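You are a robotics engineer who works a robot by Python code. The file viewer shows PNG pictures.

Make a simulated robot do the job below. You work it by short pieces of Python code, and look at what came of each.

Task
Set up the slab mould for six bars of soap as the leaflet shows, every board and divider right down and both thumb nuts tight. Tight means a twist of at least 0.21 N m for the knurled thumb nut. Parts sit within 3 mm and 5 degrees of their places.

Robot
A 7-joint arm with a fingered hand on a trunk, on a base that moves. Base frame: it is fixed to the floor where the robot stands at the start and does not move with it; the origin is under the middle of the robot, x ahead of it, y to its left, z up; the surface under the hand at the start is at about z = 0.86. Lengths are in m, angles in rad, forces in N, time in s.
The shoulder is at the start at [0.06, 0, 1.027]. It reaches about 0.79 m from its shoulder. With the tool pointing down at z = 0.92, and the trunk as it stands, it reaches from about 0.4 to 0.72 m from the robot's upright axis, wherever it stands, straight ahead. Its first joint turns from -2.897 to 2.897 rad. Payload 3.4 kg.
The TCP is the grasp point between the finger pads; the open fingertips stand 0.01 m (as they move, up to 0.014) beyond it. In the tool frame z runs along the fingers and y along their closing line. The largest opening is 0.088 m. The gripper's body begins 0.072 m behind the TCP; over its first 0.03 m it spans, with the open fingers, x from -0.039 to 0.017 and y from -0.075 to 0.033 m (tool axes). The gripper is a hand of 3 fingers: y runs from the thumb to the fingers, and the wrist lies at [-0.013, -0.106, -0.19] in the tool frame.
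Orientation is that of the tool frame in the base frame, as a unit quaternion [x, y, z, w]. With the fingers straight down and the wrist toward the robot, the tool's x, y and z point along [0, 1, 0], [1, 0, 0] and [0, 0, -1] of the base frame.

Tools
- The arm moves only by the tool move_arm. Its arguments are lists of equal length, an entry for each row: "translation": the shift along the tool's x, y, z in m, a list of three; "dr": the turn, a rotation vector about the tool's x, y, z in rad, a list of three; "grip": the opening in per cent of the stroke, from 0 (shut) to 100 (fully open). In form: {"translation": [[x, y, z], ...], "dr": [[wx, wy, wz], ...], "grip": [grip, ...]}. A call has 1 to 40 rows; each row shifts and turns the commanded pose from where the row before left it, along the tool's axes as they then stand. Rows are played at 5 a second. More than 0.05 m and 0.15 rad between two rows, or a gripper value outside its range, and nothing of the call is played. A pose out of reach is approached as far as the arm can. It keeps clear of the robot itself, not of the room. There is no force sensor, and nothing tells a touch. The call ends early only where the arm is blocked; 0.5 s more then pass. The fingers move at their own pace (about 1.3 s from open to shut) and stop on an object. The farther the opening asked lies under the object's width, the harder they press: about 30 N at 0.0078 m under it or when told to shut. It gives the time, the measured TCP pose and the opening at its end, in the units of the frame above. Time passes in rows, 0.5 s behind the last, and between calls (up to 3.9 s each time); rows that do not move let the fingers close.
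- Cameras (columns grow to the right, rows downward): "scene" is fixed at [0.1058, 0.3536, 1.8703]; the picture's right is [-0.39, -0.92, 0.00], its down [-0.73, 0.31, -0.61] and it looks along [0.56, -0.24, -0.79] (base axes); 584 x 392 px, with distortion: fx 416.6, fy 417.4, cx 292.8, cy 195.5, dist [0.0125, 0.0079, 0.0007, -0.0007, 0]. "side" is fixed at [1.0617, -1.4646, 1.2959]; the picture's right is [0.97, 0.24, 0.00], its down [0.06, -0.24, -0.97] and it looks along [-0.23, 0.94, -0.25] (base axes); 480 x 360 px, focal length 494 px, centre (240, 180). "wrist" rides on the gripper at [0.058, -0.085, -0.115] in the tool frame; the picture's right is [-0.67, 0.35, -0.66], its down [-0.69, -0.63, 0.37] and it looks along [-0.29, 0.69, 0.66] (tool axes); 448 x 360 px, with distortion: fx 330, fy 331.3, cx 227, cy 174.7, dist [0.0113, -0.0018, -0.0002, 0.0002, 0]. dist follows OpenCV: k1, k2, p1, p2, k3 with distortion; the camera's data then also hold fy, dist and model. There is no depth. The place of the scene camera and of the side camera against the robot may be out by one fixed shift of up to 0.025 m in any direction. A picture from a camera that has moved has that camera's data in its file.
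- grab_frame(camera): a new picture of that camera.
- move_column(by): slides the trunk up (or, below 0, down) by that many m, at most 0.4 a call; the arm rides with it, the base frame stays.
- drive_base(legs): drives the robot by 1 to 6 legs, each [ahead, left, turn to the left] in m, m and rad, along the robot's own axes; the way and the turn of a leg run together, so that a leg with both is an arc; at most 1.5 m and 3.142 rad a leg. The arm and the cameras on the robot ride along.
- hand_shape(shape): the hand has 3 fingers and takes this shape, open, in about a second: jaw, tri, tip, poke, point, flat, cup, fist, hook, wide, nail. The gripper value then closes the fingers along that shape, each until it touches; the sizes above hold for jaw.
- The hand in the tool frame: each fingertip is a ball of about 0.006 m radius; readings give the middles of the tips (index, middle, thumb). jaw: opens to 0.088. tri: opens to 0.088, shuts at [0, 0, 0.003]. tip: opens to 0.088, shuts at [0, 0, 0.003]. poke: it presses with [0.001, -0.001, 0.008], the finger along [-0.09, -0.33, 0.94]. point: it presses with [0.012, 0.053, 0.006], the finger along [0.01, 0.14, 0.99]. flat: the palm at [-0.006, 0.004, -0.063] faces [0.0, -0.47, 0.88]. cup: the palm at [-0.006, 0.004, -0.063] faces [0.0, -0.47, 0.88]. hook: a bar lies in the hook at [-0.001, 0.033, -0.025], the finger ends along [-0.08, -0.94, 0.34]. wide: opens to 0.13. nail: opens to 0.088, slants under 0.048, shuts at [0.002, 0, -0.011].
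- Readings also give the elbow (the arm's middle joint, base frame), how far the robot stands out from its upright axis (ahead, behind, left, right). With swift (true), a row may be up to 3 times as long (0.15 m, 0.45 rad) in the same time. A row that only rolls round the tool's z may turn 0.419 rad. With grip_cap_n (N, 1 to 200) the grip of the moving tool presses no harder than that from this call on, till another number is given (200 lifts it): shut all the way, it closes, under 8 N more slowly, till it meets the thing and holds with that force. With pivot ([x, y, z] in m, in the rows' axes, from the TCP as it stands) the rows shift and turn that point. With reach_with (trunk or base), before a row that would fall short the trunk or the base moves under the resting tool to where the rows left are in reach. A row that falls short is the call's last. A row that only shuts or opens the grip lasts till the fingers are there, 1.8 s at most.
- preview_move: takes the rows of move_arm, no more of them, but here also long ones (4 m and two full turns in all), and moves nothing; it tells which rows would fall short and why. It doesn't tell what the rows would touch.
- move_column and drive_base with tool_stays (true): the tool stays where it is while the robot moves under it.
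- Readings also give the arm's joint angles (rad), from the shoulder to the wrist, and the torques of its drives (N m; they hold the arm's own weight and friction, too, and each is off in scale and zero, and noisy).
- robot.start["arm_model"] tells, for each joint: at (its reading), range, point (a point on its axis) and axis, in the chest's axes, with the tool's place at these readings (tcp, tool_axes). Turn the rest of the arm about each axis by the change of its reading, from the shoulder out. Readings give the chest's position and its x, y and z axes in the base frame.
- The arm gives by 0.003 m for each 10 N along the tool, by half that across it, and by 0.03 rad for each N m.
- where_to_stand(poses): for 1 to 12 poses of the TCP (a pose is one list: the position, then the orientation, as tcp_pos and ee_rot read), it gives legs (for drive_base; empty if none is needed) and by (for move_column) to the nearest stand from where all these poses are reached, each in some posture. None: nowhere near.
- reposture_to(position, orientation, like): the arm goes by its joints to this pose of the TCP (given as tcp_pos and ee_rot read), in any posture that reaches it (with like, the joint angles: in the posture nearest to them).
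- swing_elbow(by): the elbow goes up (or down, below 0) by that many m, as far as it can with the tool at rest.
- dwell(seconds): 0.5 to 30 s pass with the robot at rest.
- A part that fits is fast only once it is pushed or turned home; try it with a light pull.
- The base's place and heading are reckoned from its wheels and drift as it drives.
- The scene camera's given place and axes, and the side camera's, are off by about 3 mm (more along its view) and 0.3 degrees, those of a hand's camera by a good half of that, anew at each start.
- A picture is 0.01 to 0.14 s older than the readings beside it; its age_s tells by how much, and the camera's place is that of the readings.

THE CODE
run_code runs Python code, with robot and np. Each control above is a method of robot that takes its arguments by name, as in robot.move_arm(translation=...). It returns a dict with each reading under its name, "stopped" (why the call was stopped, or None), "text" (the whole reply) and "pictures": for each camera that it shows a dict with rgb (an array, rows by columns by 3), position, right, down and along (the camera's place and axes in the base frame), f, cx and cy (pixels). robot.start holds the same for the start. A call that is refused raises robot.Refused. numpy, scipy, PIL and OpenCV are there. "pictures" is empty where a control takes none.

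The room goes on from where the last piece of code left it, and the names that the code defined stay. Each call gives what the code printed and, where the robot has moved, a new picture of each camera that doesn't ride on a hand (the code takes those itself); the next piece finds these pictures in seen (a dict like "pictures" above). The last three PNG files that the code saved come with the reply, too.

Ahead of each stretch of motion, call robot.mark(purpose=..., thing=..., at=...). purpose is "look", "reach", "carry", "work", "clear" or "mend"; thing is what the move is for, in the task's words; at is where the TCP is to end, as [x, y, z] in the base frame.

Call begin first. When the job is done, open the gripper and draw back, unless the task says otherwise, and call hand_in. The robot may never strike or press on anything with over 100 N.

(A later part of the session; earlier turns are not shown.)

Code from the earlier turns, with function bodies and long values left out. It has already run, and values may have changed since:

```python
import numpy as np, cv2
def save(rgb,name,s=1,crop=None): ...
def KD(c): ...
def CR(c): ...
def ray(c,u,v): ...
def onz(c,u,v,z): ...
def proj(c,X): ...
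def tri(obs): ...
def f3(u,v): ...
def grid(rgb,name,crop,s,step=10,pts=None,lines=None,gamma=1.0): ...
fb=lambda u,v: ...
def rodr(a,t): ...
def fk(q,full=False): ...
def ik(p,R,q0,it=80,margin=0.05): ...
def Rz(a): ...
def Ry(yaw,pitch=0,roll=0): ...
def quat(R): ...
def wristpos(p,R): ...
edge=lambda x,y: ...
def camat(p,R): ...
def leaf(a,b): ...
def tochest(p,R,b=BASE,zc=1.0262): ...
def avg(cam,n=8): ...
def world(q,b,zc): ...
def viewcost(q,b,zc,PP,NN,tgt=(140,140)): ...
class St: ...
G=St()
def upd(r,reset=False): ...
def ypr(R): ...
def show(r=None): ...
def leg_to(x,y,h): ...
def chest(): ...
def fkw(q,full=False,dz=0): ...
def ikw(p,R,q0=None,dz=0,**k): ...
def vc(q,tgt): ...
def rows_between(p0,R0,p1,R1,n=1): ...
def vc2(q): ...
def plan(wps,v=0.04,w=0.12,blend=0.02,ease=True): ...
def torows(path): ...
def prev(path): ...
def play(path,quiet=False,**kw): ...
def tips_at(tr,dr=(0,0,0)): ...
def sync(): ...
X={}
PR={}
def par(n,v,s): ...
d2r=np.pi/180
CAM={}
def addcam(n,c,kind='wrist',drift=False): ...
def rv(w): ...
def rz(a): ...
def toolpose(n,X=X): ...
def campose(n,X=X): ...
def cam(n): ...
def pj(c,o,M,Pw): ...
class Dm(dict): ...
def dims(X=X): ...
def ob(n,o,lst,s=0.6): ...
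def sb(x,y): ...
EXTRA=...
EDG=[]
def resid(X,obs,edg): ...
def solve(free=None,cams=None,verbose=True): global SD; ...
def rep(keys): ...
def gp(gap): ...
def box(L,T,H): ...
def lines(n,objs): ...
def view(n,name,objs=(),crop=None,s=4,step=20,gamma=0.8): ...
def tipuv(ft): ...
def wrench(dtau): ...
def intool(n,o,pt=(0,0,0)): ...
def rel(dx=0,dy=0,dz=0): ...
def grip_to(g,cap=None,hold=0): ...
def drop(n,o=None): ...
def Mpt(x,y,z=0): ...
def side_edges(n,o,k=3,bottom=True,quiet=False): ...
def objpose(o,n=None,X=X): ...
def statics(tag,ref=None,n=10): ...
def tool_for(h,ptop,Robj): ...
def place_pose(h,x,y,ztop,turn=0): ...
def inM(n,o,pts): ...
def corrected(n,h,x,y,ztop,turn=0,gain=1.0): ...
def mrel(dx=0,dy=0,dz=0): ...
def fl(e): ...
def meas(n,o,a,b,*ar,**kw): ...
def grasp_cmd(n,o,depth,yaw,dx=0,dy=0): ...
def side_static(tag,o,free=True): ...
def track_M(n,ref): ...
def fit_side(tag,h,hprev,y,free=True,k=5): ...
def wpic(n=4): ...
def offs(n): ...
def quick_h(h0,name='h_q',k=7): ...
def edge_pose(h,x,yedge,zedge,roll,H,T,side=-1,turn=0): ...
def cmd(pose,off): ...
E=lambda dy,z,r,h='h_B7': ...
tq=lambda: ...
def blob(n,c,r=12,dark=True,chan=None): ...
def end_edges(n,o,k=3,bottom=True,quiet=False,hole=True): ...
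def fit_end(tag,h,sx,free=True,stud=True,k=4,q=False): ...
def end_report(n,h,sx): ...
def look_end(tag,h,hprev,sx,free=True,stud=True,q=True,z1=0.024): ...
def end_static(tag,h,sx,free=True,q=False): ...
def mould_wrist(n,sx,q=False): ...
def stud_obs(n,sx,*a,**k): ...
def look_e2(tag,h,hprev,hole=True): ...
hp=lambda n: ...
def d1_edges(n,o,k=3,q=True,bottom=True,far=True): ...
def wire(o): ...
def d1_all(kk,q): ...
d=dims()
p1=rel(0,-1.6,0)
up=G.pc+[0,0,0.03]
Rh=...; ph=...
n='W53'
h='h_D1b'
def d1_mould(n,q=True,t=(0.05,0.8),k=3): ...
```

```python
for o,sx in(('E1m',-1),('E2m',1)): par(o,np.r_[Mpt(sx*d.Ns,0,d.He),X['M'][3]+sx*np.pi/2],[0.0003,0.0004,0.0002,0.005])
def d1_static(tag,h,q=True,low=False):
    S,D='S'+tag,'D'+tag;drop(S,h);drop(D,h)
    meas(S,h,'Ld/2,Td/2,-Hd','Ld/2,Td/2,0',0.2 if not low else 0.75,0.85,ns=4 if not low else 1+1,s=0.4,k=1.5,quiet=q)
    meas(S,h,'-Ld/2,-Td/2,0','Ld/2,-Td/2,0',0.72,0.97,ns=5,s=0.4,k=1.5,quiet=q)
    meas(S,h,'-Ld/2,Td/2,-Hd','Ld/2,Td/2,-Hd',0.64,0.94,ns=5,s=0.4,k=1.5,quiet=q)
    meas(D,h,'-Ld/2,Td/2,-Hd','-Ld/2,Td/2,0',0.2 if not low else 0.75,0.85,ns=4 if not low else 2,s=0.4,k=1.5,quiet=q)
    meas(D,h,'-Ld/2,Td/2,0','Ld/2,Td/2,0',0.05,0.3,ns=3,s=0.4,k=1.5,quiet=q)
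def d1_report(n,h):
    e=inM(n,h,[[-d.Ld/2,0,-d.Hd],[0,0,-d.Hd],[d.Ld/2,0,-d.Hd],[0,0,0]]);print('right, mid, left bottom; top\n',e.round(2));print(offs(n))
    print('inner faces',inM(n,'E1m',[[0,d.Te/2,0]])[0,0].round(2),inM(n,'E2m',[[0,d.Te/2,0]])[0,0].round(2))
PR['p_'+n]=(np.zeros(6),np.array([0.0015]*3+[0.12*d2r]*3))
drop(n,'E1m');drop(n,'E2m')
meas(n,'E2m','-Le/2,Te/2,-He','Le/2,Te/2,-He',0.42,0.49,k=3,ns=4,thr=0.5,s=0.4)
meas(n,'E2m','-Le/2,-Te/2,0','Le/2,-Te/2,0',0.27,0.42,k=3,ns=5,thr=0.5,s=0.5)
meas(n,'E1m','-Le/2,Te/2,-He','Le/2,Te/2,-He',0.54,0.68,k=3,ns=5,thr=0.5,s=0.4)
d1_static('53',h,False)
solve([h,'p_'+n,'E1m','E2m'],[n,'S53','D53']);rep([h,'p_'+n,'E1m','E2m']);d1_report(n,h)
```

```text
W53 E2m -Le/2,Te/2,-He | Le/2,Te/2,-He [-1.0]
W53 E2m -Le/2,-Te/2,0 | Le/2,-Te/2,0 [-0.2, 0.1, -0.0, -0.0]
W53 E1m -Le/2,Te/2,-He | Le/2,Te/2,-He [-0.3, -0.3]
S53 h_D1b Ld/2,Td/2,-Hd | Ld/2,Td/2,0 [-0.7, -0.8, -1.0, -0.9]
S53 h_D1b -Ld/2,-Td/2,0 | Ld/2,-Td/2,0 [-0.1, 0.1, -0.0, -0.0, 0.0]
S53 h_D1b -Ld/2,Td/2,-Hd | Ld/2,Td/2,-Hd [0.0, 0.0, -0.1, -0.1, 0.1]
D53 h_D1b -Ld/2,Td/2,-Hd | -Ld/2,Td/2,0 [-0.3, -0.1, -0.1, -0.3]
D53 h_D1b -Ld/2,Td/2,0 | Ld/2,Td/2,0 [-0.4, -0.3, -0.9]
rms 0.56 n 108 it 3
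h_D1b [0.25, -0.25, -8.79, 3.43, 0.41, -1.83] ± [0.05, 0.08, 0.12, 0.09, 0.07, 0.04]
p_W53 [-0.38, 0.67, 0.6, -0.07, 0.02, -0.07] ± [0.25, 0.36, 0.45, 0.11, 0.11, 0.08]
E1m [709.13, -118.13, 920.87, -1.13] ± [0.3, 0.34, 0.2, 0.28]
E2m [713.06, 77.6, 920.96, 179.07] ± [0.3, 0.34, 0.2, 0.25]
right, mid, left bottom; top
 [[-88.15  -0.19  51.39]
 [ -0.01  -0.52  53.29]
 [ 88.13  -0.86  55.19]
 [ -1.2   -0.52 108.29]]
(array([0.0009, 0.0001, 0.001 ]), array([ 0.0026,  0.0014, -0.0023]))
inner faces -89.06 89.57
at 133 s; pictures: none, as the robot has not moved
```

```python
def look_d1(tag,h,hprev,low=False,ends=True,q=True,bottom=True):
    n='W'+tag;addcam(n,wpic(8));statics(tag,n)
    par(h,X[hprev].copy(),[0.0015,0.0015,0.0015,0.05,0.05,0.05]);PR['p_'+n]=(np.zeros(6),np.array([0.0015]*3+[0.12*d2r]*3))
    for kk in (8,4,2): d1_edges(n,h,k=kk,q=q or kk>2,bottom=bottom);solve([h],[n],False)
    for it in range(2):
        qq=q or it==0
        d1_mould(n,qq);drop(n,'E1m');drop(n,'E2m')
        if ends:
            meas(n,'E2m','-Le/2,Te/2,-He','Le/2,Te/2,-He',0.44,0.49,k=3,ns=4,thr=0.5,s=0.4,quiet=qq)
            meas(n,'E2m','-Le/2,-Te/2,0','Le/2,-Te/2,0',0.3,0.42,k=3,ns=5,thr=0.5,s=0.5,quiet=qq)
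            meas(n,'E1m','-Le/2,Te/2,-He','Le/2,Te/2,-He',0.5,0.6,k=3,ns=5,thr=0.5,s=0.4,quiet=qq)
        d1_static(tag,h,qq,low)
        solve([h,'p_'+n],[n,'S'+tag,'D'+tag],it==1)
    rep([h,'p_'+n]);d1_report(n,h)
pc_,Rc_=corrected('W53','h_D1b',0.0002,0,0.042+d.Hd);print((pc_-G.pc)*1000,ypr(Rc_))
robot.mark(purpose='carry',thing='long divider',at=pc_.tolist())
play(plan([(pc_,Rc_)],v=0.006,w=0.04),grip_cap_n=10)
look_d1('54','h_D1c','h_D1b',q=False)
view('W54','/tmp/a.png',['h_D1c','E1m','E2m'],s=2,step=40)
```

```text
[ -0.4913   1.2236 -11.2692] [-2.8263 -3.5165 -0.4982]
t 133.7 stop None tcp [ 0.7107 -0.0215  0.9688] err mm [-0.2061 -0.7596 -0.0359] ZYX [-3.1575 -3.6521 -0.1426] roterr deg [ 0.3473 -0.1539 -0.3089] gap 0.0009
  q [ 1.613  0.798  1.272  2.035 -1.52   0.449  0.86 ] tau [-0.51, -7.08, 3.7, -3.8, -0.12, -0.44, 0.14] chest [0.1955, 0.079, 1.115] elbow [0.3226, -0.0902, 1.2923]
W54 h_D1c -Ld/2,-Td/2,0 | Ld/2,-Td/2,0 [0.1, 0.1, 0.0, 0.1, 0.1, 0.1, 0.0, 0.1, -0.1, -0.2]
W54 h_D1c -Ld/2,-Td/2,0 | Ld/2,-Td/2,0 [-0.1]
W54 h_D1c Ld/2,Td/2,-Hd | Ld/2,Td/2,0 [0.2, 0.0, -0.0, -0.0, 0.0, 0.0, 0.0, -0.0]
W54 h_D1c Nd+Wd/2,Td/2,-Dsl | Nd+Wd/2,Td/2,0 [-0.2, -0.2, -0.1, -0.1]
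W54 h_D1c Nd-Wd/2,-Td/2,-Dsl | Nd-Wd/2,-Td/2,0 [-0.0, 0.1, 0.1, 0.1]
W54 h_D1c Nd-Wd/2,Td/2,-Dsl | Nd+Wd/2,Td/2,-Dsl [0.1, 0.1]
W54 h_D1c Nd-Wd/2,-Td/2,-Dsl | Nd+Wd/2,-Td/2,-Dsl [-0.5, -0.5]
W54 h_D1c -Ld/2,Td/2,-Hd | Ld/2,Td/2,-Hd [0.0, 0.0, 0.0, 0.0, -0.1, 0.0]
W54 h_D1c -Ld/2,Td/2,-Hd | Ld/2,Td/2,-Hd [-0.1, -0.1, -0.0]
W54 h_D1c -Ld/2,-Td/2,0 | Ld/2,-Td/2,0 [-0.0, 0.1, -0.0, 0.0]
W54 h_D1c -Ld/2,Td/2,-Hd | -Ld/2,Td/2,0 [-0.2, -0.4, -0.3, -0.1, 0.1, 0.3, 0.3, 0.2]
W54 M -Lsl/2,Wsl/2,0 | Lsl/2,Wsl/2,0 [-0.2, -0.2, 0.2, 0.1, 0.1, 0.1, 0.1, 0.1, 0.1, 0.1, 0.1, 0.0, 0.1, 0.1]
W54 M -Lsl/2,-Wsl/2,0 | Lsl/2,-Wsl/2,0 [0.0, 0.2, -0.0, -0.1, -0.1, -0.2, -0.1, -0.1, -0.1, -0.1, -0.0, -0.0, 0.0, 0.0]
W54 E2m -Le/2,Te/2,-He | Le/2,Te/2,-He [-0.8, -0.9]
W54 E2m -Le/2,-Te/2,0 | Le/2,-Te/2,0 [0.2, 0.2, 0.3, 0.5, 0.5]
W54 E1m -Le/2,Te/2,-He | Le/2,Te/2,-He [-0.1, 0.0, 0.1, 0.0]
S54 h_D1c Ld/2,Td/2,-Hd | Ld/2,Td/2,0 [-0.3, -0.5, -0.6, -0.5]
S54 h_D1c -Ld/2,-Td/2,0 | Ld/2,-Td/2,0 [-0.2, 0.1, 0.1, -0.1, -0.0]
S54 h_D1c -Ld/2,Td/2,-Hd | Ld/2,Td/2,-Hd [-0.1, 0.0, 0.1, -0.1, 0.0]
D54 h_D1c -Ld/2,Td/2,-Hd | -Ld/2,Td/2,0 [-0.0, 0.1, 0.2, -0.2]
D54 h_D1c -Ld/2,Td/2,0 | Ld/2,Td/2,0 [-0.1, -0.1, -0.3]
rms 0.52 n 112 it 1
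h_D1c [0.25, -0.24, -8.79, 3.48, 0.45, -1.83] ± [0.05, 0.08, 0.11, 0.09, 0.07, 0.04]
p_W54 [0.58, 1.03, 0.38, -0.03, 0.02, -0.07] ± [0.19, 0.21, 0.22, 0.1, 0.11, 0.08]
right, mid, left bottom; top
 [[-87.49   0.82  41.24]
 [  0.68   0.54  41.49]
 [ 88.84   0.26  41.75]
 [  0.52   0.58  96.51]]
(array([0.0004, 0.0004, 0.0005]), array([ 0.0047, -0.0004, -0.0056]))
inner faces -89.06 89.57
at 134 s; pictures: scene, side, a.png
```

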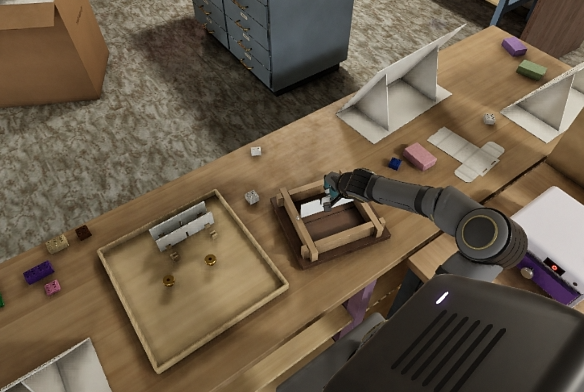

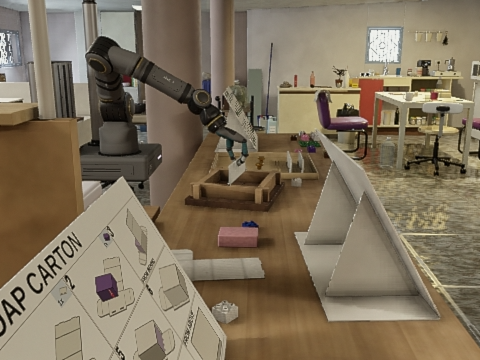

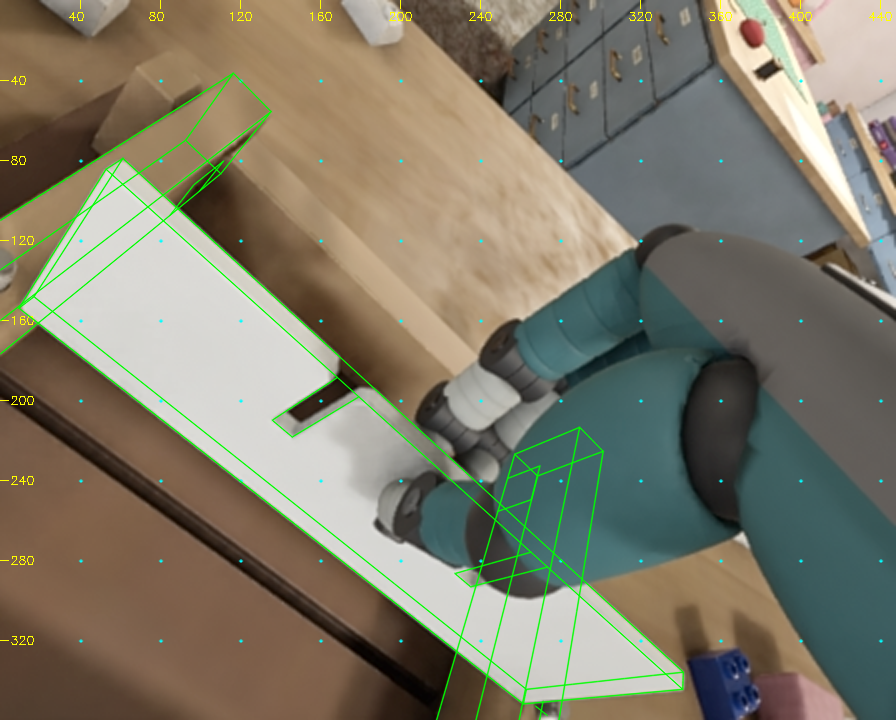

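```python
pc_,Rc_=corrected('W54','h_D1c',0.0,0,0.041+d.Hd,gain=0.8)
p2=pc_+[0,0,-0.007]
robot.mark(purpose='carry',thing='long divider',at=(pc_+[0,0,-0.037]).tolist())
play([(pc_,Rc_,0),(pc_+[0,0,-0.003],Rc_,0),(p2,Rc_,0)],grip_cap_n=10)
def quick_d1(h0,name='h_D1q',bottom=True):
    n='Wq';drop(n);addcam(n,wpic(3));par(name,X[h0].copy(),[0.0015,0.0015,0.0015,0.05,0.05,0.05])
    for kk in (8,4,2): d1_edges(n,name,k=kk,bottom=bottom);solve([name],[n],False)
    dv=X[name]-X[h0];print('shift in hand',(dv[:3]*1000).round(2),np.degrees(dv[3:]).round(2));drop(n);return np.r_[dv[:3]*1000,np.degrees(dv[3:])]
dv=quick_d1('h_D1c')
if np.abs(dv).max()<0.7:
    play(plan([(G.pc+[0,0,-0.0305],G.Rc)],v=0.008),grip_cap_n=10)
look_d1('55','h_D1d','h_D1c',low=True,q=False)
view('W55','/tmp/a.png',['h_D1d','M'],s=2,step=40)
```

```text
t 135.0 stop None tcp [ 0.7115 -0.0213  0.9617] err mm [ 0.0304 -0.0069  0.3571] ZYX [-2.6636 -3.4146 -0.4072] roterr deg [0.2263 0.0605 0.021 ] gap 0.0009
  q [ 1.6    0.817  1.255  2.033 -1.562  0.449  0.878] tau [-0.38, -6.37, 3.77, -4.29, 0.01, -0.2, 0.08] chest [0.1955, 0.0791, 1.1149] elbow [0.323, -0.0967, 1.2862]
shift in hand [-0.1   0.   -0.04] [0.04 0.6  0.07]
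t 136.7 stop None tcp [ 0.7118 -0.0216  0.9311] err mm [ 0.3304 -0.3069  0.2571] ZYX [-2.8281 -3.494  -0.3192] roterr deg [ 0.3103 -0.0233 -0.138 ] gap 0.001
  q [ 1.538  0.857  1.155  2.042 -1.756  0.412  1.045] tau [-0.11, -7.04, 3.57, -3.84, -0.15, -0.19, 0.11] chest [0.1955, 0.0791, 1.1149] elbow [0.335, -0.099, 1.2784]
W55 h_D1d -Ld/2,-Td/2,0 | Ld/2,-Td/2,0 [0.2, 0.1, 0.2, 0.1, 0.1, 0.1, 0.1, -0.0, -0.1, -0.1]
W55 h_D1d -Ld/2,-Td/2,0 | Ld/2,-Td/2,0 [-0.0]
W55 h_D1d Ld/2,Td/2,-Hd | Ld/2,Td/2,0 [0.2, 0.0, 0.1, 0.3, 0.1, -0.0, -0.1, -0.3]
W55 h_D1d Nd+Wd/2,Td/2,-Dsl | Nd+Wd/2,Td/2,0 [-0.2, -0.2, -0.1, -0.1]
W55 h_D1d Nd-Wd/2,-Td/2,-Dsl | Nd-Wd/2,-Td/2,0 [-0.1, 0.1, 0.1, 0.2]
W55 h_D1d Nd-Wd/2,Td/2,-Dsl | Nd+Wd/2,Td/2,-Dsl [0.4, 0.2]
W55 h_D1d Nd-Wd/2,-Td/2,-Dsl | Nd+Wd/2,-Td/2,-Dsl [-0.4, -0.5]
W55 h_D1d -Ld/2,Td/2,-Hd | Ld/2,Td/2,-Hd [-0.1, -0.0, -0.0, -0.0, -0.1, -0.0]
W55 h_D1d -Ld/2,Td/2,-Hd | Ld/2,Td/2,-Hd [-0.2, -0.1, -0.1]
W55 h_D1d -Ld/2,-Td/2,0 | Ld/2,-Td/2,0 [0.0, -0.0, -0.0, 0.0]
W55 h_D1d -Ld/2,Td/2,-Hd | -Ld/2,Td/2,0 [-0.5, -0.5, -0.3, -0.2, 0.0, 0.3, 0.3, 0.5]
W55 M -Lsl/2,Wsl/2,0 | Lsl/2,Wsl/2,0 [-0.3, -0.1, -0.0, 0.1, 0.2, 0.3, 0.3, 0.3]
W55 M -Lsl/2,-Wsl/2,0 | Lsl/2,-Wsl/2,0 [3.1, 0.4, 0.7, -2.6, -2.8, -2.6]
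W55 E2m -Le/2,Te/2,-He | Le/2,Te/2,-He [2.5, -0.0]
W55 E2m -Le/2,-Te/2,0 | Le/2,-Te/2,0 [-0.4, -0.2, -0.0, 0.0, 0.2]
W55 E1m -Le/2,Te/2,-He | Le/2,Te/2,-He [-3.0, 1.3, 0.3]
S55 h_D1d Ld/2,Td/2,-Hd | Ld/2,Td/2,0 [-0.2, -0.4]
S55 h_D1d -Ld/2,-Td/2,0 | Ld/2,-Td/2,0 [-0.1, 0.2, 0.0, -0.1, -0.0]
S55 h_D1d -Ld/2,Td/2,-Hd | Ld/2,Td/2,-Hd [0.2, 0.1, 0.2, -0.0, -0.0]
D55 h_D1d -Ld/2,Td/2,-Hd | -Ld/2,Td/2,0 [-1.1, -0.2]
D55 h_D1d -Ld/2,Td/2,0 | Ld/2,Td/2,0 [-0.3, -0.4, -0.4]
rms 1.53 n 93 it 2
h_D1d [0.26, -0.11, -8.69, 3.72, 0.49, -1.65] ± [0.05, 0.08, 0.12, 0.1, 0.07, 0.05]
p_W55 [-0.08, -0.37, 0.1, 0.1, -0.03, -0.17] ± [0.19, 0.17, 0.26, 0.11, 0.12, 0.09]
right, mid, left bottom; top
 [[-88.34   0.67   2.75]
 [ -0.17   0.52   2.93]
 [ 87.99   0.37   3.11]
 [ -0.29   0.31  57.94]]
(array([-0.0001,  0.0002,  0.0001]), array([ 0.0053, -0.0006, -0.0035]))
inner faces -89.06 89.57
at 137 s; pictures: scene, side, a.png
```

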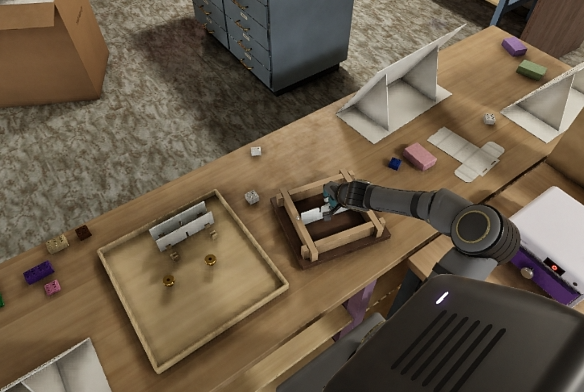

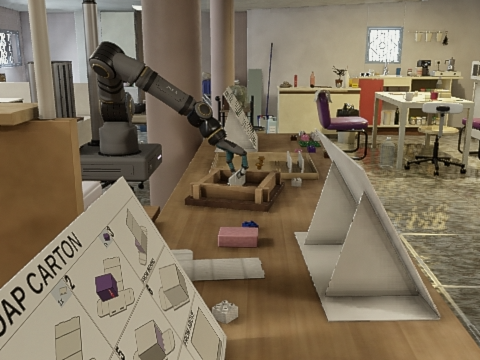

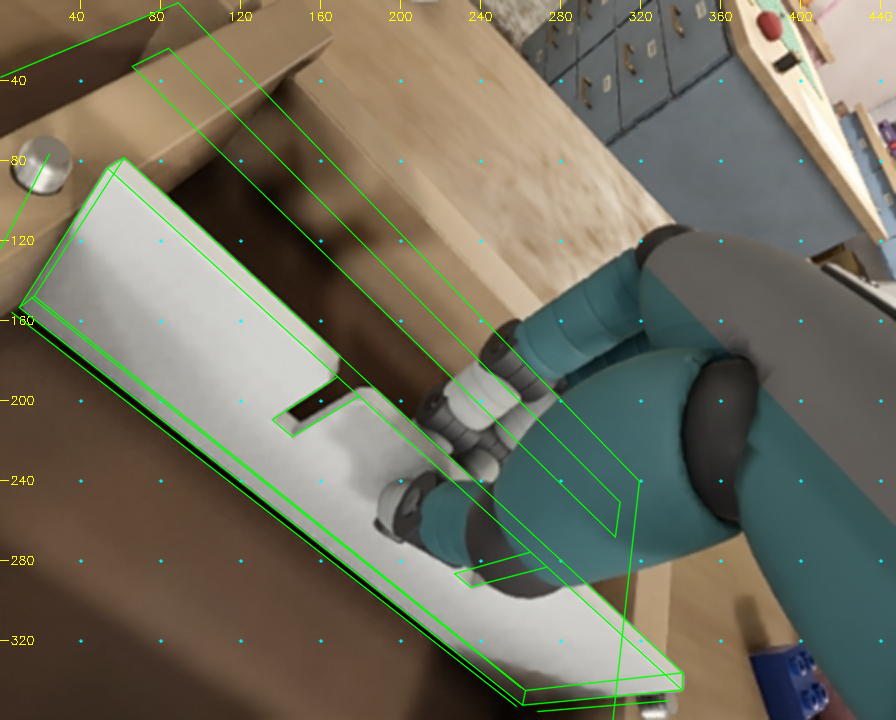

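```python
def d1_mould(n,q=True,t=(0.05,0.95),k=2):
    drop(n,'M');meas(n,'M','-Lsl/2,Wsl/2,0','Lsl/2,Wsl/2,0',*t,k=k,ns=16,quiet=q,pol=-1,thr=1)
n='W55';h='h_D1d';d1_mould(n,False);drop(n,'E1m');drop(n,'E2m');meas(n,'E2m','-Le/2,-Te/2,0','Le/2,-Te/2,0',0.3,0.42,k=3,ns=5,thr=0.5,s=0.5)
solve([h,'p_'+n],[n,'S55','D55']);d1_report(n,h)
pc_,Rc_=corrected(n,h,0.0,0,0.002+d.Hd,gain=0.8);print((pc_-G.pc)*1000,ypr(Rc_))
t0=tq()
robot.mark(purpose='carry',thing='long divider',at=(pc_+[0,0,-0.007]).tolist())
play([(pc_,Rc_,0),(pc_+[0,0,-0.002],Rc_,0),(pc_+[0,0,-0.005],Rc_,0)],grip_cap_n=10);print(wrench(tq()-t0))
look_d1('56','h_D1e','h_D1d',low=True,ends=False,bottom=False)
view('W56','/tmp/a.png',['h_D1e'],s=2,step=40)
```

```text
W55 M -Lsl/2,Wsl/2,0 | Lsl/2,Wsl/2,0 [-0.0, -0.1, -0.3, -0.0, 0.0, 0.1, 0.1, 0.2, 0.4, 0.3, 0.4, 0.5]
W55 E2m -Le/2,-Te/2,0 | Le/2,-Te/2,0 [-0.4, -0.2, -0.0, 0.0, 0.2]
rms 0.58 n 86 it 2
right, mid, left bottom; top
 [[-88.57   0.87   3.47]
 [ -0.4    0.86   3.51]
 [ 87.76   0.85   3.55]
 [ -0.43   0.62  58.52]]
(array([-0.0004,  0.    ,  0.0007]), array([ 0.0037, -0.0002, -0.0019]))
inner faces -89.06 89.57
[ 0.6637  0.4124 -1.5078] [-2.6665 -3.6865 -0.6467]
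t 137.7 stop None tcp [ 0.711  -0.0203  0.9244] err mm [-1.1333  0.5807  0.0649] ZYX [-2.8281 -3.494  -0.3192] roterr deg [ 0.3357  0.1766 -0.1411] gap 0.001
  q [ 1.527  0.871  1.141  2.042 -1.803  0.415  1.084] tau [-0.48, -6.82, 3.74, -2.89, -0.04, -0.36, 0.17] chest [0.1955, 0.0789, 1.1149] elbow [0.3372, -0.1022, 1.2733]
[ 2.5589 -1.6741  0.1281  0.1165  0.4321  0.1164]
rms 0.82 n 69 it 2
h_D1e [0.05, -0.14, -8.86, 3.17, 0.37, -1.51] ± [0.05, 0.12, 0.15, 0.23, 0.07, 0.05]
p_W56 [0.76, -0.1, 1.72, -0.02, -0.05, 0.01] ± [0.33, 0.93, 0.58, 0.11, 0.12, 0.1]
right, mid, left bottom; top
 [[-87.34  -0.56  -1.59]
 [  0.82  -0.77  -1.73]
 [ 88.98  -0.98  -1.88]
 [  0.91  -0.42  53.28]]
(array([0.0001, 0.0011, 0.0017]), array([ 0.0041,  0.0025, -0.0018]))
inner faces -89.06 89.57
at 138 s; pictures: scene, side, a.png
```

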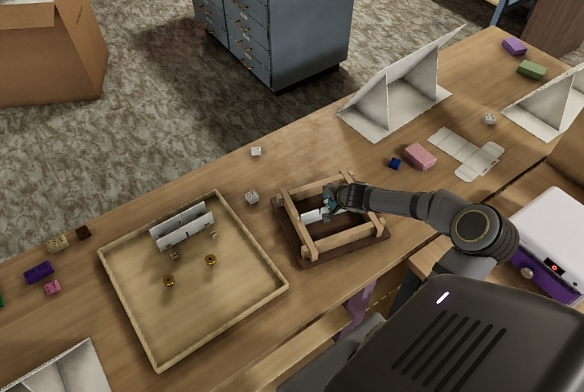

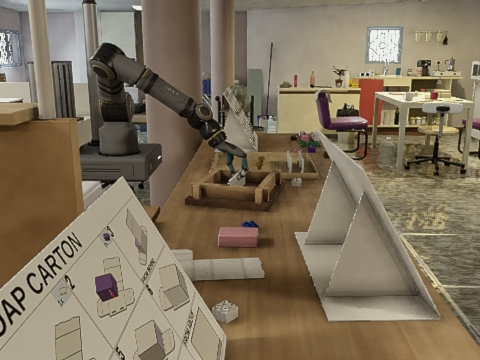

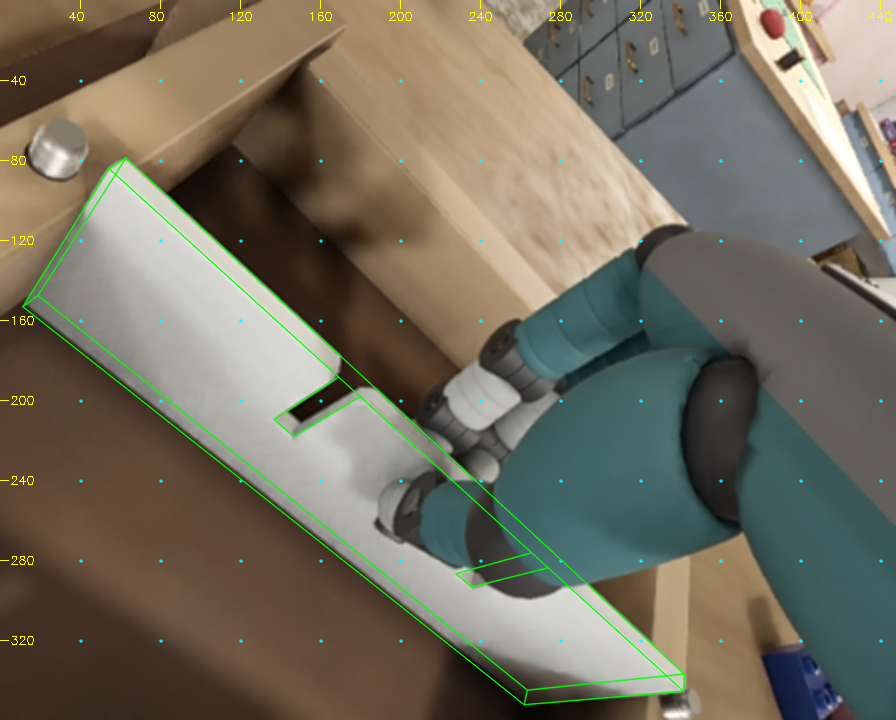

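```python
t0=tq();pc_=G.pc+[0,0,-0.0045]
robot.mark(purpose='work',thing='long divider',at=pc_.tolist())
play([(G.pc+[0,0,-0.0025],G.Rc,0),(pc_,G.Rc,0)],grip_cap_n=10);print(wrench(tq()-t0))
n='W57';h='h_D1f';addcam(n,wpic(8));statics('57',n)
par(h,X['h_D1e'].copy(),[0.0015,0.0015,0.0015,0.05,0.05,0.05]);PR['p_'+n]=(np.zeros(6),np.array([0.0012]*3+[0.12*d2r]*3))
for kk in (8,4,2): d1_edges(n,h,k=kk,bottom=False);solve([h],[n],False)
c,e,pts=blob(n,pj(CAM[n]['c'],*campose(n),Mpt(d.Ns,0,d.Hst)[None])[0],14,dark=False,chan=[-1,0,1.3]);print(c,e)
for it in range(2):
    drop(n,'E2m');meas(n,'E2m','-Le/2,-Te/2,0','Le/2,-Te/2,0',0.3,0.48,k=3,ns=6,thr=0.5,s=0.5,quiet=it==0)
    d1_static('57',h,it==0,True);solve([h,'p_'+n],[n,'S57','D57'])
rep([h,'p_'+n]);d1_report(n,h)
view(n,'/tmp/a.png',[h,'M'],s=2,step=40)
view('D57','/tmp/b.png',[h],crop=(180,140,300,215),s=8,step=10)
```

```text
t 138.7 stop None tcp [ 0.712  -0.02    0.9232] err mm [-0.1333  0.8807  3.3649] ZYX [-2.8215 -3.9837 -0.4695] roterr deg [ 0.1623 -0.3054 -0.1432] gap 0.0017
  q [ 1.524  0.878  1.138  2.042 -1.829  0.414  1.103] tau [-0.03, -4.53, 1.3, -0.66, 0.37, 0.09, 0.07] chest [0.1954, 0.08, 1.1148] elbow [0.3412, -0.0996, 1.2684]
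[ 2.2023  0.5251  7.5368 -0.4093  0.2672 -0.1821]
[31.0438 70.5447] ((31.04378318786621, 70.54466247558594), (25.673274993896484, 28.265125274658203), 80.45594024658203)
rms 0.79 n 66 it 3
W57 E2m -Le/2,-Te/2,0 | Le/2,-Te/2,0 [-0.2, -0.0, -0.0, -0.0, 0.1, 0.3]
S57 h_D1f Ld/2,Td/2,-Hd | Ld/2,Td/2,0 [-0.2, -0.4]
S57 h_D1f -Ld/2,-Td/2,0 | Ld/2,-Td/2,0 [-0.2, -0.1, -0.2, -0.1, -0.1]
S57 h_D1f -Ld/2,Td/2,-Hd | Ld/2,Td/2,-Hd [0.1, 0.2, 0.2, 0.2, 0.2]
D57 h_D1f -Ld/2,Td/2,-Hd | -Ld/2,Td/2,0 [1.1, -1.2]
D57 h_D1f -Ld/2,Td/2,0 | Ld/2,Td/2,0 [-0.1, -0.2, -0.5]
rms 0.79 n 66 it 1
h_D1f [-0.06, -0.01, -10.18, 3.74, 0.42, -1.46] ± [0.05, 0.11, 0.14, 0.23, 0.07, 0.05]
p_W57 [-0.22, -0.73, 0.55, -0.03, -0.03, -0.0] ± [0.41, 0.25, 0.55, 0.12, 0.12, 0.11]
right, mid, left bottom; top
 [[-88.21  -0.12  -1.9 ]
 [ -0.04  -0.35  -2.17]
 [ 88.12  -0.58  -2.43]
 [  0.12  -0.16  52.85]]
(array([-0.0002,  0.0004,  0.0045]), array([ 0.0016, -0.0048, -0.0011]))
inner faces -89.06 89.57
at 139 s; pictures: scene, side, a.png, b.png
```

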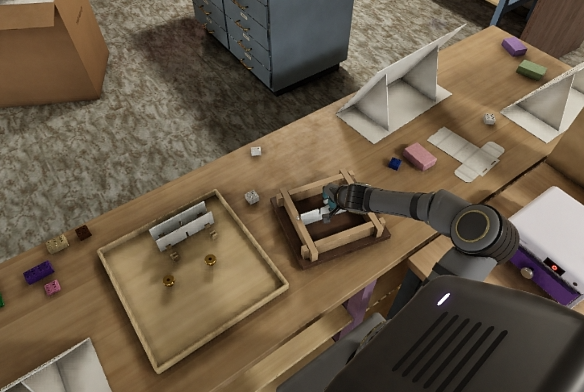

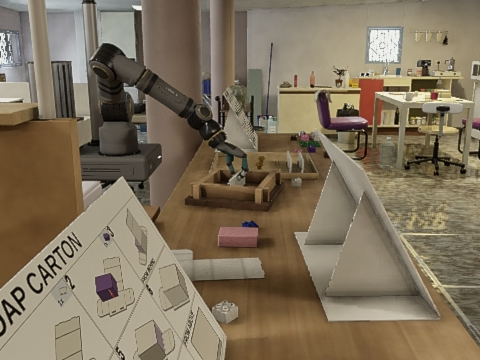

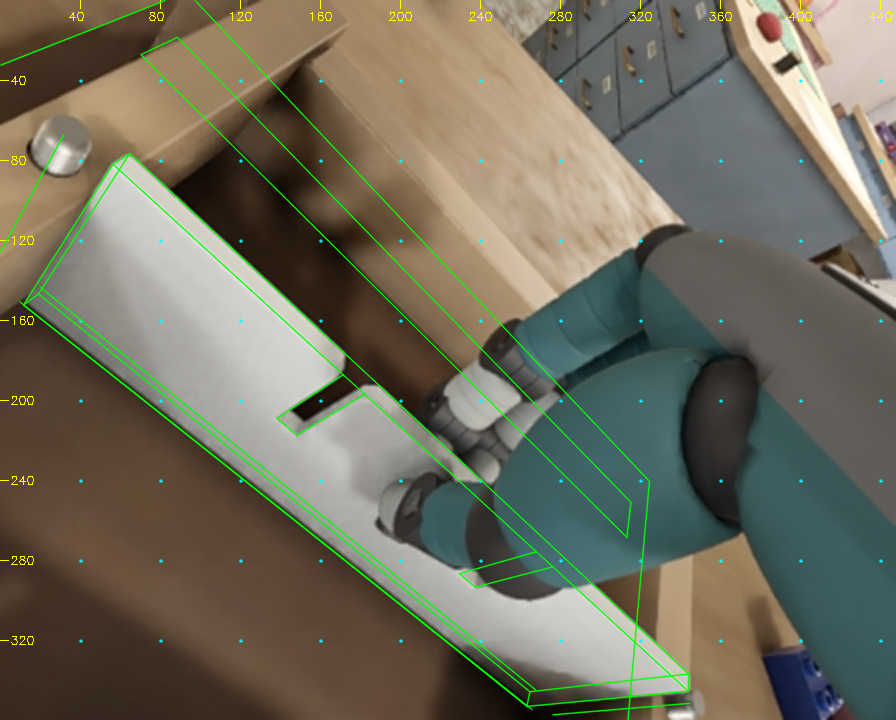

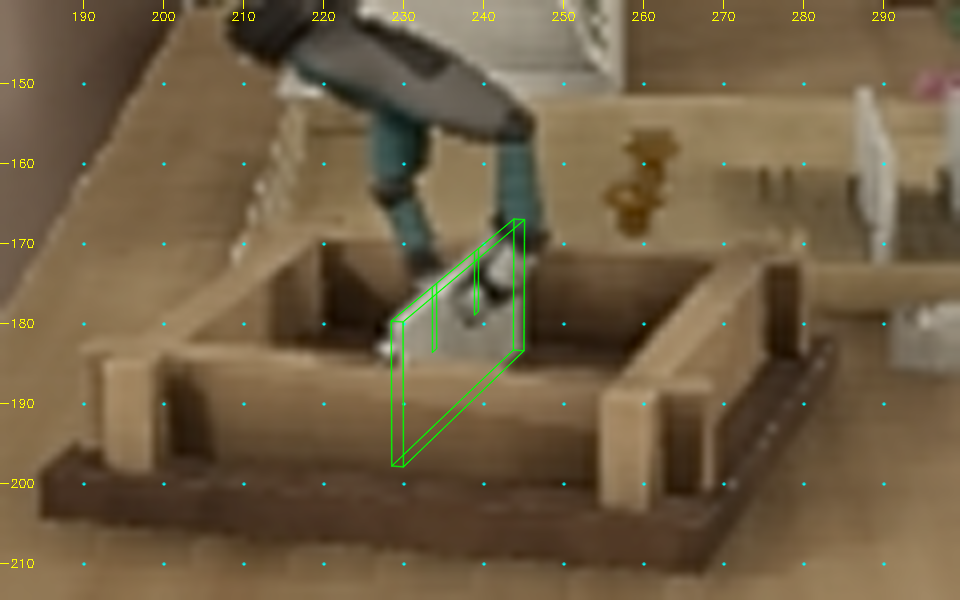

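```python
for n,h in(('W55','h_D1d'),('W56','h_D1e'),('W57','h_D1f')):
    for z in (0.0,0.002,0.003):
        meas(n,h,f'-Ld/2,Td/2,-Hd+{z}',f'Ld/2,Td/2,-Hd+{z}',0.1,0.95,k=4,ns=12,add=False)
view('W57','/tmp/a.png',['h_D1f','M'],crop=(0,40,90,200),s=7,step=10,gamma=0.7)
# cross dividers from W49..W52
def dc_edges(n,o,k=3,q=True,bottom=True,far=True,slot=True,t0=0.55):
    drop(n,o);kw=dict(k=k,quiet=q)
    meas(n,o,'-Lc/2,-Td/2,0','Lc/2,-Td/2,0',t0,0.97,ns=14,s=0.35,**kw)
    meas(n,o,'Lc/2,Td/2,-Hc','Lc/2,Td/2,0',0.15,0.85,ns=8,s=0.35,**kw)
    if slot:
        meas(n,o,'Wc/2,Td/2,-Hc','Wc/2,Td/2,-Hc+Dc',0.25,0.8,ns=4,s=0.35,**kw)
        meas(n,o,'-Wc/2,Td/2,-Hc+Dc','Wc/2,Td/2,-Hc+Dc',0.3,0.7,ns=2,s=0.4,k=min(k,2.5),quiet=q)
    if bottom:
        meas(n,o,'-Lc/2,Td/2,-Hc','Lc/2,Td/2,-Hc',0.55,0.7,ns=5,s=0.35,**kw)
        meas(n,o,'-Lc/2,Td/2,-Hc','Lc/2,Td/2,-Hc',0.89,0.97,ns=3,s=0.35,**kw)
    if far:
        meas(n,o,'-Lc/2,-Td/2,0','Lc/2,-Td/2,0',0.03,0.12,ns=4,s=0.35,**kw)
        meas(n,o,'-Lc/2,Td/2,-Hc','-Lc/2,Td/2,0',0.15,0.85,ns=8,s=0.35,**kw)
view('W49','/tmp/b.png',['D2','D3'],crop=(60,40,260,240),s=5,step=10,gamma=0.8)
view('S57','/tmp/c.png',['D2','D3'],crop=(140,190,240,275),s=9,step=10)
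```

```text
W55 h_D1d -Ld/2,Td/2,-Hd+0.0 | Ld/2,Td/2,-Hd+0.0 [0.2, -0.0, -0.1, -0.1, -0.1, -0.1, -0.1, -0.1]
W55 h_D1d -Ld/2,Td/2,-Hd+0.002 | Ld/2,Td/2,-Hd+0.002 [-1.5, -2.0, -2.1, -2.1, -2.3, -2.3, -2.3, -2.4]
W55 h_D1d -Ld/2,Td/2,-Hd+0.003 | Ld/2,Td/2,-Hd+0.003 [-2.4, -2.9, -3.1, -3.2, -3.3, -3.4, -3.4, -3.5]
W56 h_D1e -Ld/2,Td/2,-Hd+0.0 | Ld/2,Td/2,-Hd+0.0 [1.8, 1.8, 1.8, 1.8, 1.9, 1.9, 1.9, 1.9]
W56 h_D1e -Ld/2,Td/2,-Hd+0.002 | Ld/2,Td/2,-Hd+0.002 [0.1, -0.1, -0.2, -0.2, -0.3, -0.3, -0.3, -0.3]
W56 h_D1e -Ld/2,Td/2,-Hd+0.003 | Ld/2,Td/2,-Hd+0.003 [-0.7, -1.0, -1.2, -1.3, -1.3, -1.3, -1.4, -1.5]
W57 h_D1f -Ld/2,Td/2,-Hd+0.0 | Ld/2,Td/2,-Hd+0.0 [2.0, 1.9, 2.0, 1.9, 2.0, 2.0, 2.1, 2.1]
W57 h_D1f -Ld/2,Td/2,-Hd+0.002 | Ld/2,Td/2,-Hd+0.002 [0.2, -0.0, -0.1, -0.1, -0.1, -0.2, -0.2, -0.2]
W57 h_D1f -Ld/2,Td/2,-Hd+0.003 | Ld/2,Td/2,-Hd+0.003 [-0.7, -1.1, -1.1, -1.3, -1.3, -1.3, -1.3, -1.4]
at 139 s; pictures: a.png, b.png, c.png
```

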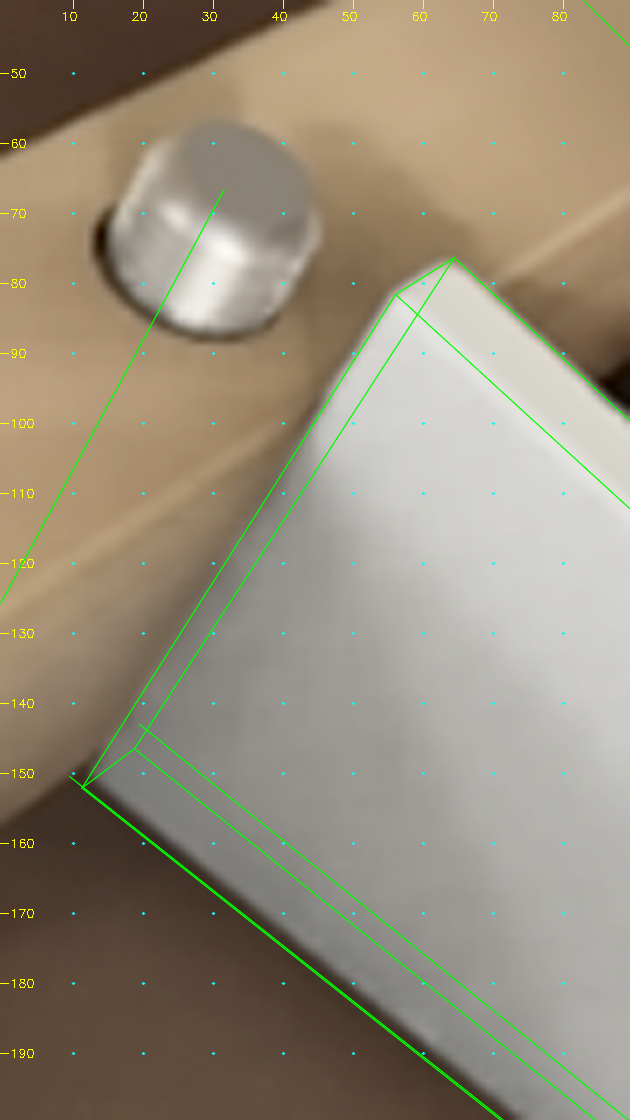

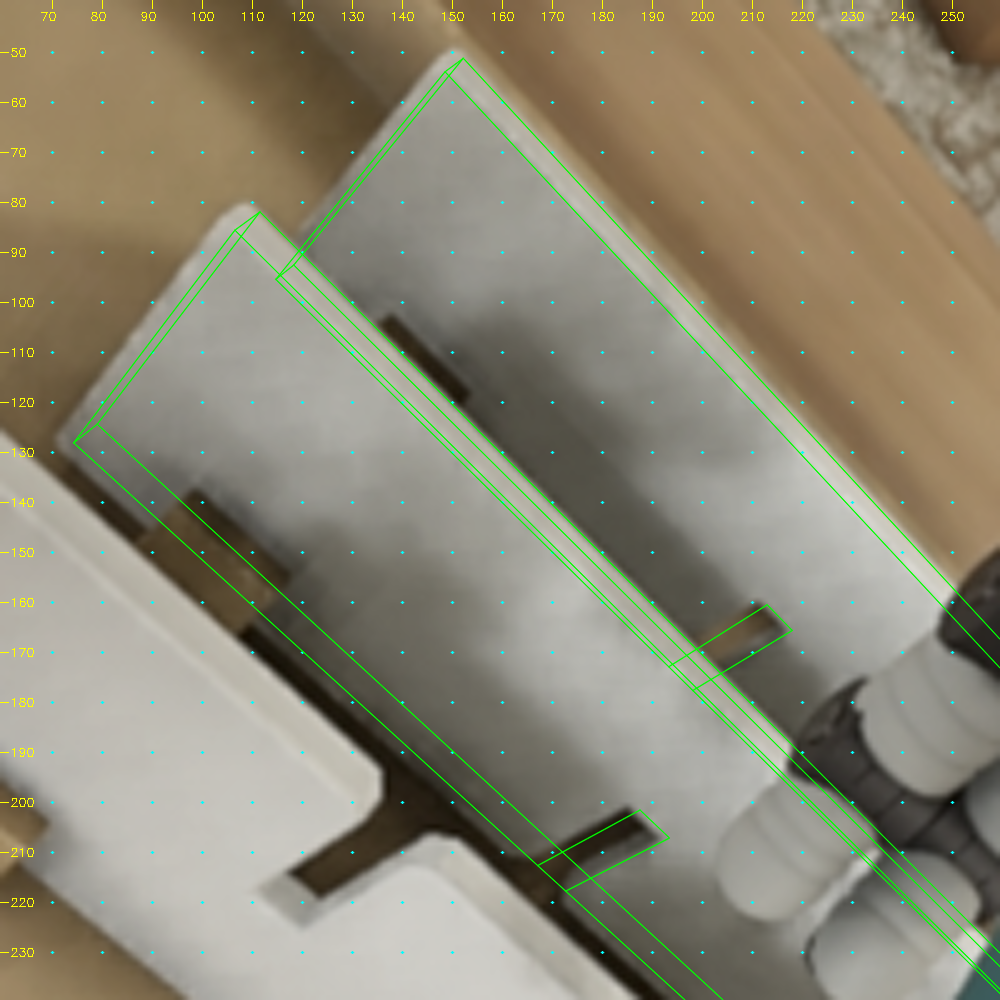

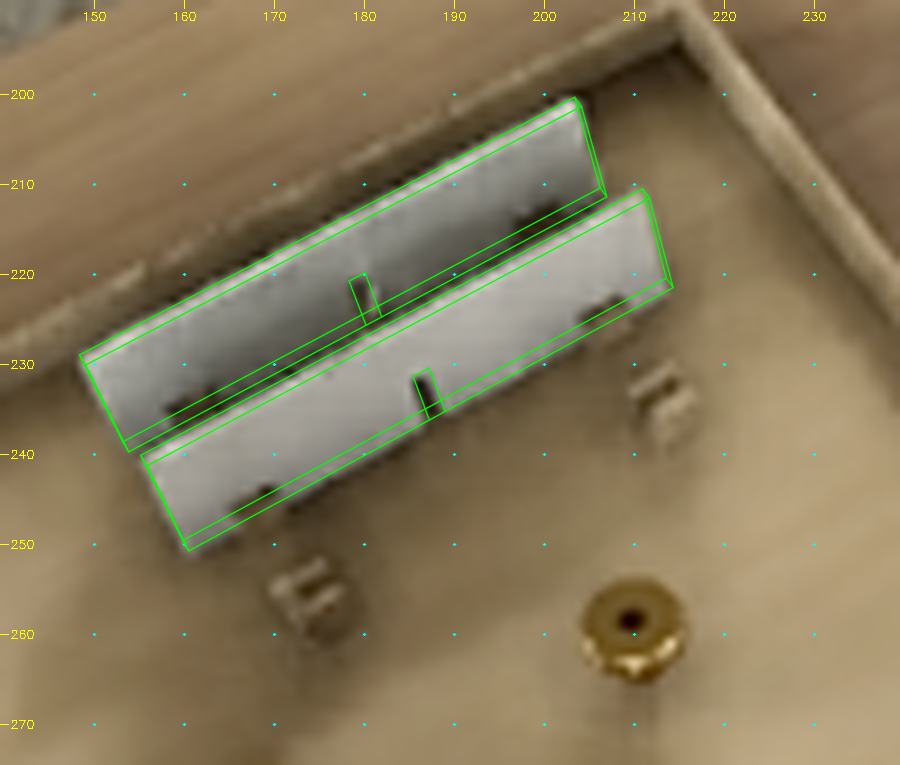

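```python
def dc_all(kk,q):
    for n in('W49','W50','W51','W52'):
        dc_edges(n,'D2',k=kk,q=q,bottom=(n=='W49'),far=False,slot=(n=='W49'),t0=0.6)
        dc_edges(n,'D3',k=kk,q=q,bottom=False,far=False,slot=False,t0=0.6);EDG.pop()
        meas(n,'D3','Lc/2,Td/2,-Hc','Lc/2,Td/2,0',0.5,0.85,ns=5,s=0.35,k=kk,quiet=q)
    n='W49';meas(n,'D3','-Wc/2,Td/2,-Hc+Dc','Wc/2,Td/2,-Hc+Dc',0.3,0.7,ns=2,s=0.4,k=2.5,quiet=q);meas(n,'D3','Wc/2,Td/2,-Hc','Wc/2,Td/2,-Hc+Dc',0.5,0.85,ns=3,s=0.35,k=2.5,quiet=q)
    meas(n,'D2','-Wc/2,-Td/2,-Hc','-Wc/2,-Td/2,-Hc+Dc',0.3,0.7,ns=3,s=0.35,k=2.5,quiet=q)
    for n in ('W28','W36'):
        for o in('D2','D3'):
            drop(n,o);meas(n,o,'-Lc/2,-Td/2,0','Lc/2,-Td/2,0',0.6,0.97,ns=8,s=0.5,k=min(kk,2.5),quiet=q);meas(n,o,'Lc/2,Td/2,-Hc','Lc/2,Td/2,0',0.6,0.9,ns=3,s=0.5,k=min(kk,2.5),quiet=q)
    n='S57'
    for o in('D2','D3'):
        drop(n,o)
        meas(n,o,'Lc/2,Td/2,-Hc','Lc/2,Td/2,0',0.15,0.85,ns=4,s=0.3,k=1.5,quiet=q);meas(n,o,'-Lc/2,Td/2,-Hc','-Lc/2,Td/2,0',0.15,0.85,ns=4,s=0.3,k=1.5,quiet=q)
        meas(n,o,'-Lc/2,-Td/2,0','Lc/2,-Td/2,0',0.05,0.95,ns=12,s=0.3,k=1.5,quiet=q)
    meas(n,'D2','-Lc/2,Td/2,-Hc','Lc/2,Td/2,-Hc',0.3,0.44,ns=3,s=0.3,k=1.5,quiet=q);meas(n,'D2','-Lc/2,Td/2,-Hc','Lc/2,Td/2,-Hc',0.56,0.7,ns=3,s=0.3,k=1.5,quiet=q)
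EXTRA0=list(EXTRA);print(len(EXTRA0))
zf=X['D1'][2]-d.Hd;print('floor',zf)
EXTRA[:]=[lambda Y:[(Y['D2'][2]-Y['Hc'][0]-zf)/0.0002,(Y['D3'][2]-Y['Hc'][0]-zf)/0.0002,Y['D2'][4]/0.008,Y['D3'][4]/0.008]]
for kk in (5,3,2):
    dc_all(kk,kk>2);solve(['D2','D3','Lc','Hc','Wc','Dc','p_W51','p_W52'],['W49','W50','W51','W52','W28','W36','S57'])
rep(['D2','D3','Lc','Hc','Wc','Dc']);EXTRA[:]=[]
view('W49','/tmp/b.png',['D2','D3'],crop=(60,40,260,240),s=5,step=10,gamma=0.8)
```

```text
2
floor 0.8669498559050497
rms 1.28 n 589 it 6
rms 0.93 n 586 it 2
W49 D2 -Lc/2,-Td/2,0 | Lc/2,-Td/2,0 [-0.0, -0.1, -0.1, -0.1, -0.0, 0.0, 0.0, 0.1, 0.2, 0.2, 0.1, -0.1, -0.2, -0.1]
W49 D2 Lc/2,Td/2,-Hc | Lc/2,Td/2,0 [-0.0, -0.1, -0.0, -0.0, -0.0, -0.1, 0.0, 0.1]
W49 D2 Wc/2,Td/2,-Hc | Wc/2,Td/2,-Hc+Dc [-0.1, -0.0, 0.0, 0.1]
W49 D2 -Wc/2,Td/2,-Hc+Dc | Wc/2,Td/2,-Hc+Dc [0.0, -0.1]
W49 D2 -Lc/2,Td/2,-Hc | Lc/2,Td/2,-Hc [-0.2, -0.2, -0.0, -0.2, -0.2]
W49 D2 -Lc/2,Td/2,-Hc | Lc/2,Td/2,-Hc [-0.1, -0.0]
W49 D3 -Lc/2,-Td/2,0 | Lc/2,-Td/2,0 [0.1, 0.0, 0.0, -0.0, 0.0, -0.0, -0.0, 0.0, 0.0, 0.1, 0.1, 0.0, 0.2, 0.1]
W49 D3 Lc/2,Td/2,-Hc | Lc/2,Td/2,0 [-0.4, -0.2, -0.0, -0.0, -0.0, -0.1, 0.0]
W49 D3 Lc/2,Td/2,-Hc | Lc/2,Td/2,0 [0.0, -0.1, 0.0, -0.1, 0.1]
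W50 D2 -Lc/2,-Td/2,0 | Lc/2,-Td/2,0 [0.0, -0.1, 0.0, 0.1, 0.1, 0.1, 0.0, 0.0, 0.1, -0.0, -0.0, -0.1, -0.0, -0.1]
W50 D2 Lc/2,Td/2,-Hc | Lc/2,Td/2,0 [-0.1, -0.1, -0.2, 0.2, -0.0, -0.1, 0.1, 0.1]
W50 D3 -Lc/2,-Td/2,0 | Lc/2,-Td/2,0 [0.0, 0.1, 0.1, 0.0, -0.0, 0.1, 0.0, 0.0, 0.1, 0.1, 0.0, 0.0, 0.1, 0.1]
W50 D3 Lc/2,Td/2,-Hc | Lc/2,Td/2,0 [0.3, -0.1, -0.1, 0.0, 0.1, 0.1]
W50 D3 Lc/2,Td/2,-Hc | Lc/2,Td/2,0 [-0.2, 0.0, 0.0, 0.1, 0.1]
W51 D2 -Lc/2,-Td/2,0 | Lc/2,-Td/2,0 [0.0, 0.0, 0.0, 0.1, 0.1, 0.1, 0.1, 0.0, 0.0, -0.1, -0.0, -0.0, -0.0, 0.1]
W51 D2 Lc/2,Td/2,-Hc | Lc/2,Td/2,0 [0.0, 0.0, -0.1, -0.1, 0.0, 0.1, 0.0, -0.1]
W51 D3 -Lc/2,-Td/2,0 | Lc/2,-Td/2,0 [-0.0, -0.1, -0.1, -0.1, -0.0, 0.0, -0.1, 0.1, -0.0, 0.0, 0.1, -0.0, -0.1, -0.1]
W51 D3 Lc/2,Td/2,-Hc | Lc/2,Td/2,0 [0.8, -0.0, 0.0, -0.1, 0.0, -0.0, 0.2]
W51 D3 Lc/2,Td/2,-Hc | Lc/2,Td/2,0 [-0.1, -0.0, 0.0, -0.0, 0.2]
W52 D2 -Lc/2,-Td/2,0 | Lc/2,-Td/2,0 [-0.0, 0.1, -0.0, 0.0, -0.0, -0.1, -0.0, 0.0, 0.2, 0.3, 0.2, 0.0, -0.0, -0.1]
W52 D2 Lc/2,Td/2,-Hc | Lc/2,Td/2,0 [-0.1, 0.1, -0.1]
W52 D3 -Lc/2,-Td/2,0 | Lc/2,-Td/2,0 [-0.1, -0.1, -0.0, -0.0, -0.0, -0.0, 0.0, -0.1, -0.0, -0.1, -0.1, -0.1, -0.0, -0.0]
W52 D3 Lc/2,Td/2,-Hc | Lc/2,Td/2,0 [-1.0, 0.7, -0.2, -0.3, -0.2, -0.0, -0.1, -0.1]
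W52 D3 Lc/2,Td/2,-Hc | Lc/2,Td/2,0 [-0.2, -0.1, -0.0, -0.1, -0.1]
W49 D3 -Wc/2,Td/2,-Hc+Dc | Wc/2,Td/2,-Hc+Dc [0.0, 0.0]
W49 D3 Wc/2,Td/2,-Hc | Wc/2,Td/2,-Hc+Dc [0.0, -0.0, 0.2]
W49 D2 -Wc/2,-Td/2,-Hc | -Wc/2,-Td/2,-Hc+Dc [-0.2, -0.1]
W28 D2 -Lc/2,-Td/2,0 | Lc/2,-Td/2,0 [-0.1, -0.1, -0.0, -0.1, -0.2, -0.1, -0.2, -0.1]
W28 D2 Lc/2,Td/2,-Hc | Lc/2,Td/2,0 [0.1, 0.1, -1.5]
W28 D3 -Lc/2,-Td/2,0 | Lc/2,-Td/2,0 [-0.0, -0.1, -0.1, -0.1, -0.1, -0.1, -0.1, -0.1]
W28 D3 Lc/2,Td/2,-Hc | Lc/2,Td/2,0 [0.2, 0.1, 0.1]
W36 D2 -Lc/2,-Td/2,0 | Lc/2,-Td/2,0 [-0.2, -0.1, -0.1, -0.1, -0.1, -0.1, -0.1, -0.1]
W36 D2 Lc/2,Td/2,-Hc | Lc/2,Td/2,0 [0.1, 0.1]
W36 D3 -Lc/2,-Td/2,0 | Lc/2,-Td/2,0 [-0.1, -0.1, -0.1, -0.0, -0.0, -0.0, -0.0]
W36 D3 Lc/2,Td/2,-Hc | Lc/2,Td/2,0 [-0.1]
S57 D2 Lc/2,Td/2,-Hc | Lc/2,Td/2,0 [0.0, 0.1, 0.1, 0.2]
S57 D2 -Lc/2,Td/2,-Hc | -Lc/2,Td/2,0 [-0.3, -0.3, -0.1, -0.1]
S57 D2 -Lc/2,-Td/2,0 | Lc/2,-Td/2,0 [0.0, -0.1, -0.0, -0.2, -0.0, -0.1, -0.0, -0.1, -0.2, -0.1, -0.0, -0.1]
S57 D3 Lc/2,Td/2,-Hc | Lc/2,Td/2,0 [0.2, 0.1, 0.0, 0.0]
S57 D3 -Lc/2,Td/2,-Hc | -Lc/2,Td/2,0 [-0.7, 0.4, -0.2, 0.2]
S57 D3 -Lc/2,-Td/2,0 | Lc/2,-Td/2,0 [0.0, 0.1, 0.1, 0.0, -0.0, 0.0, 0.0, -0.0, -0.0, -0.0, 0.0, -0.1]
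S57 D2 -Lc/2,Td/2,-Hc | Lc/2,Td/2,-Hc [0.1, 0.1, 0.2]
S57 D2 -Lc/2,Td/2,-Hc | Lc/2,Td/2,-Hc [0.2, 0.0, 0.2]
rms 0.78 n 586 it 1
D2 [816.01, 371.78, 917.84, 102.19, 0.64, -0.0] ± [0.19, 0.1, 0.15, 0.09, 0.21, 0.03]
D3 [858.98, 381.15, 917.93, 102.18, 0.13, -0.0] ± [0.23, 0.12, 0.15, 0.13, 0.4, 0.03]
Lc [167.67] ± [0.22]
Hc [50.97] ± [0.17]
Wc [6.08] ± [0.21]
Dc [25.69] ± [0.28]
at 139 s; pictures: b.png
```

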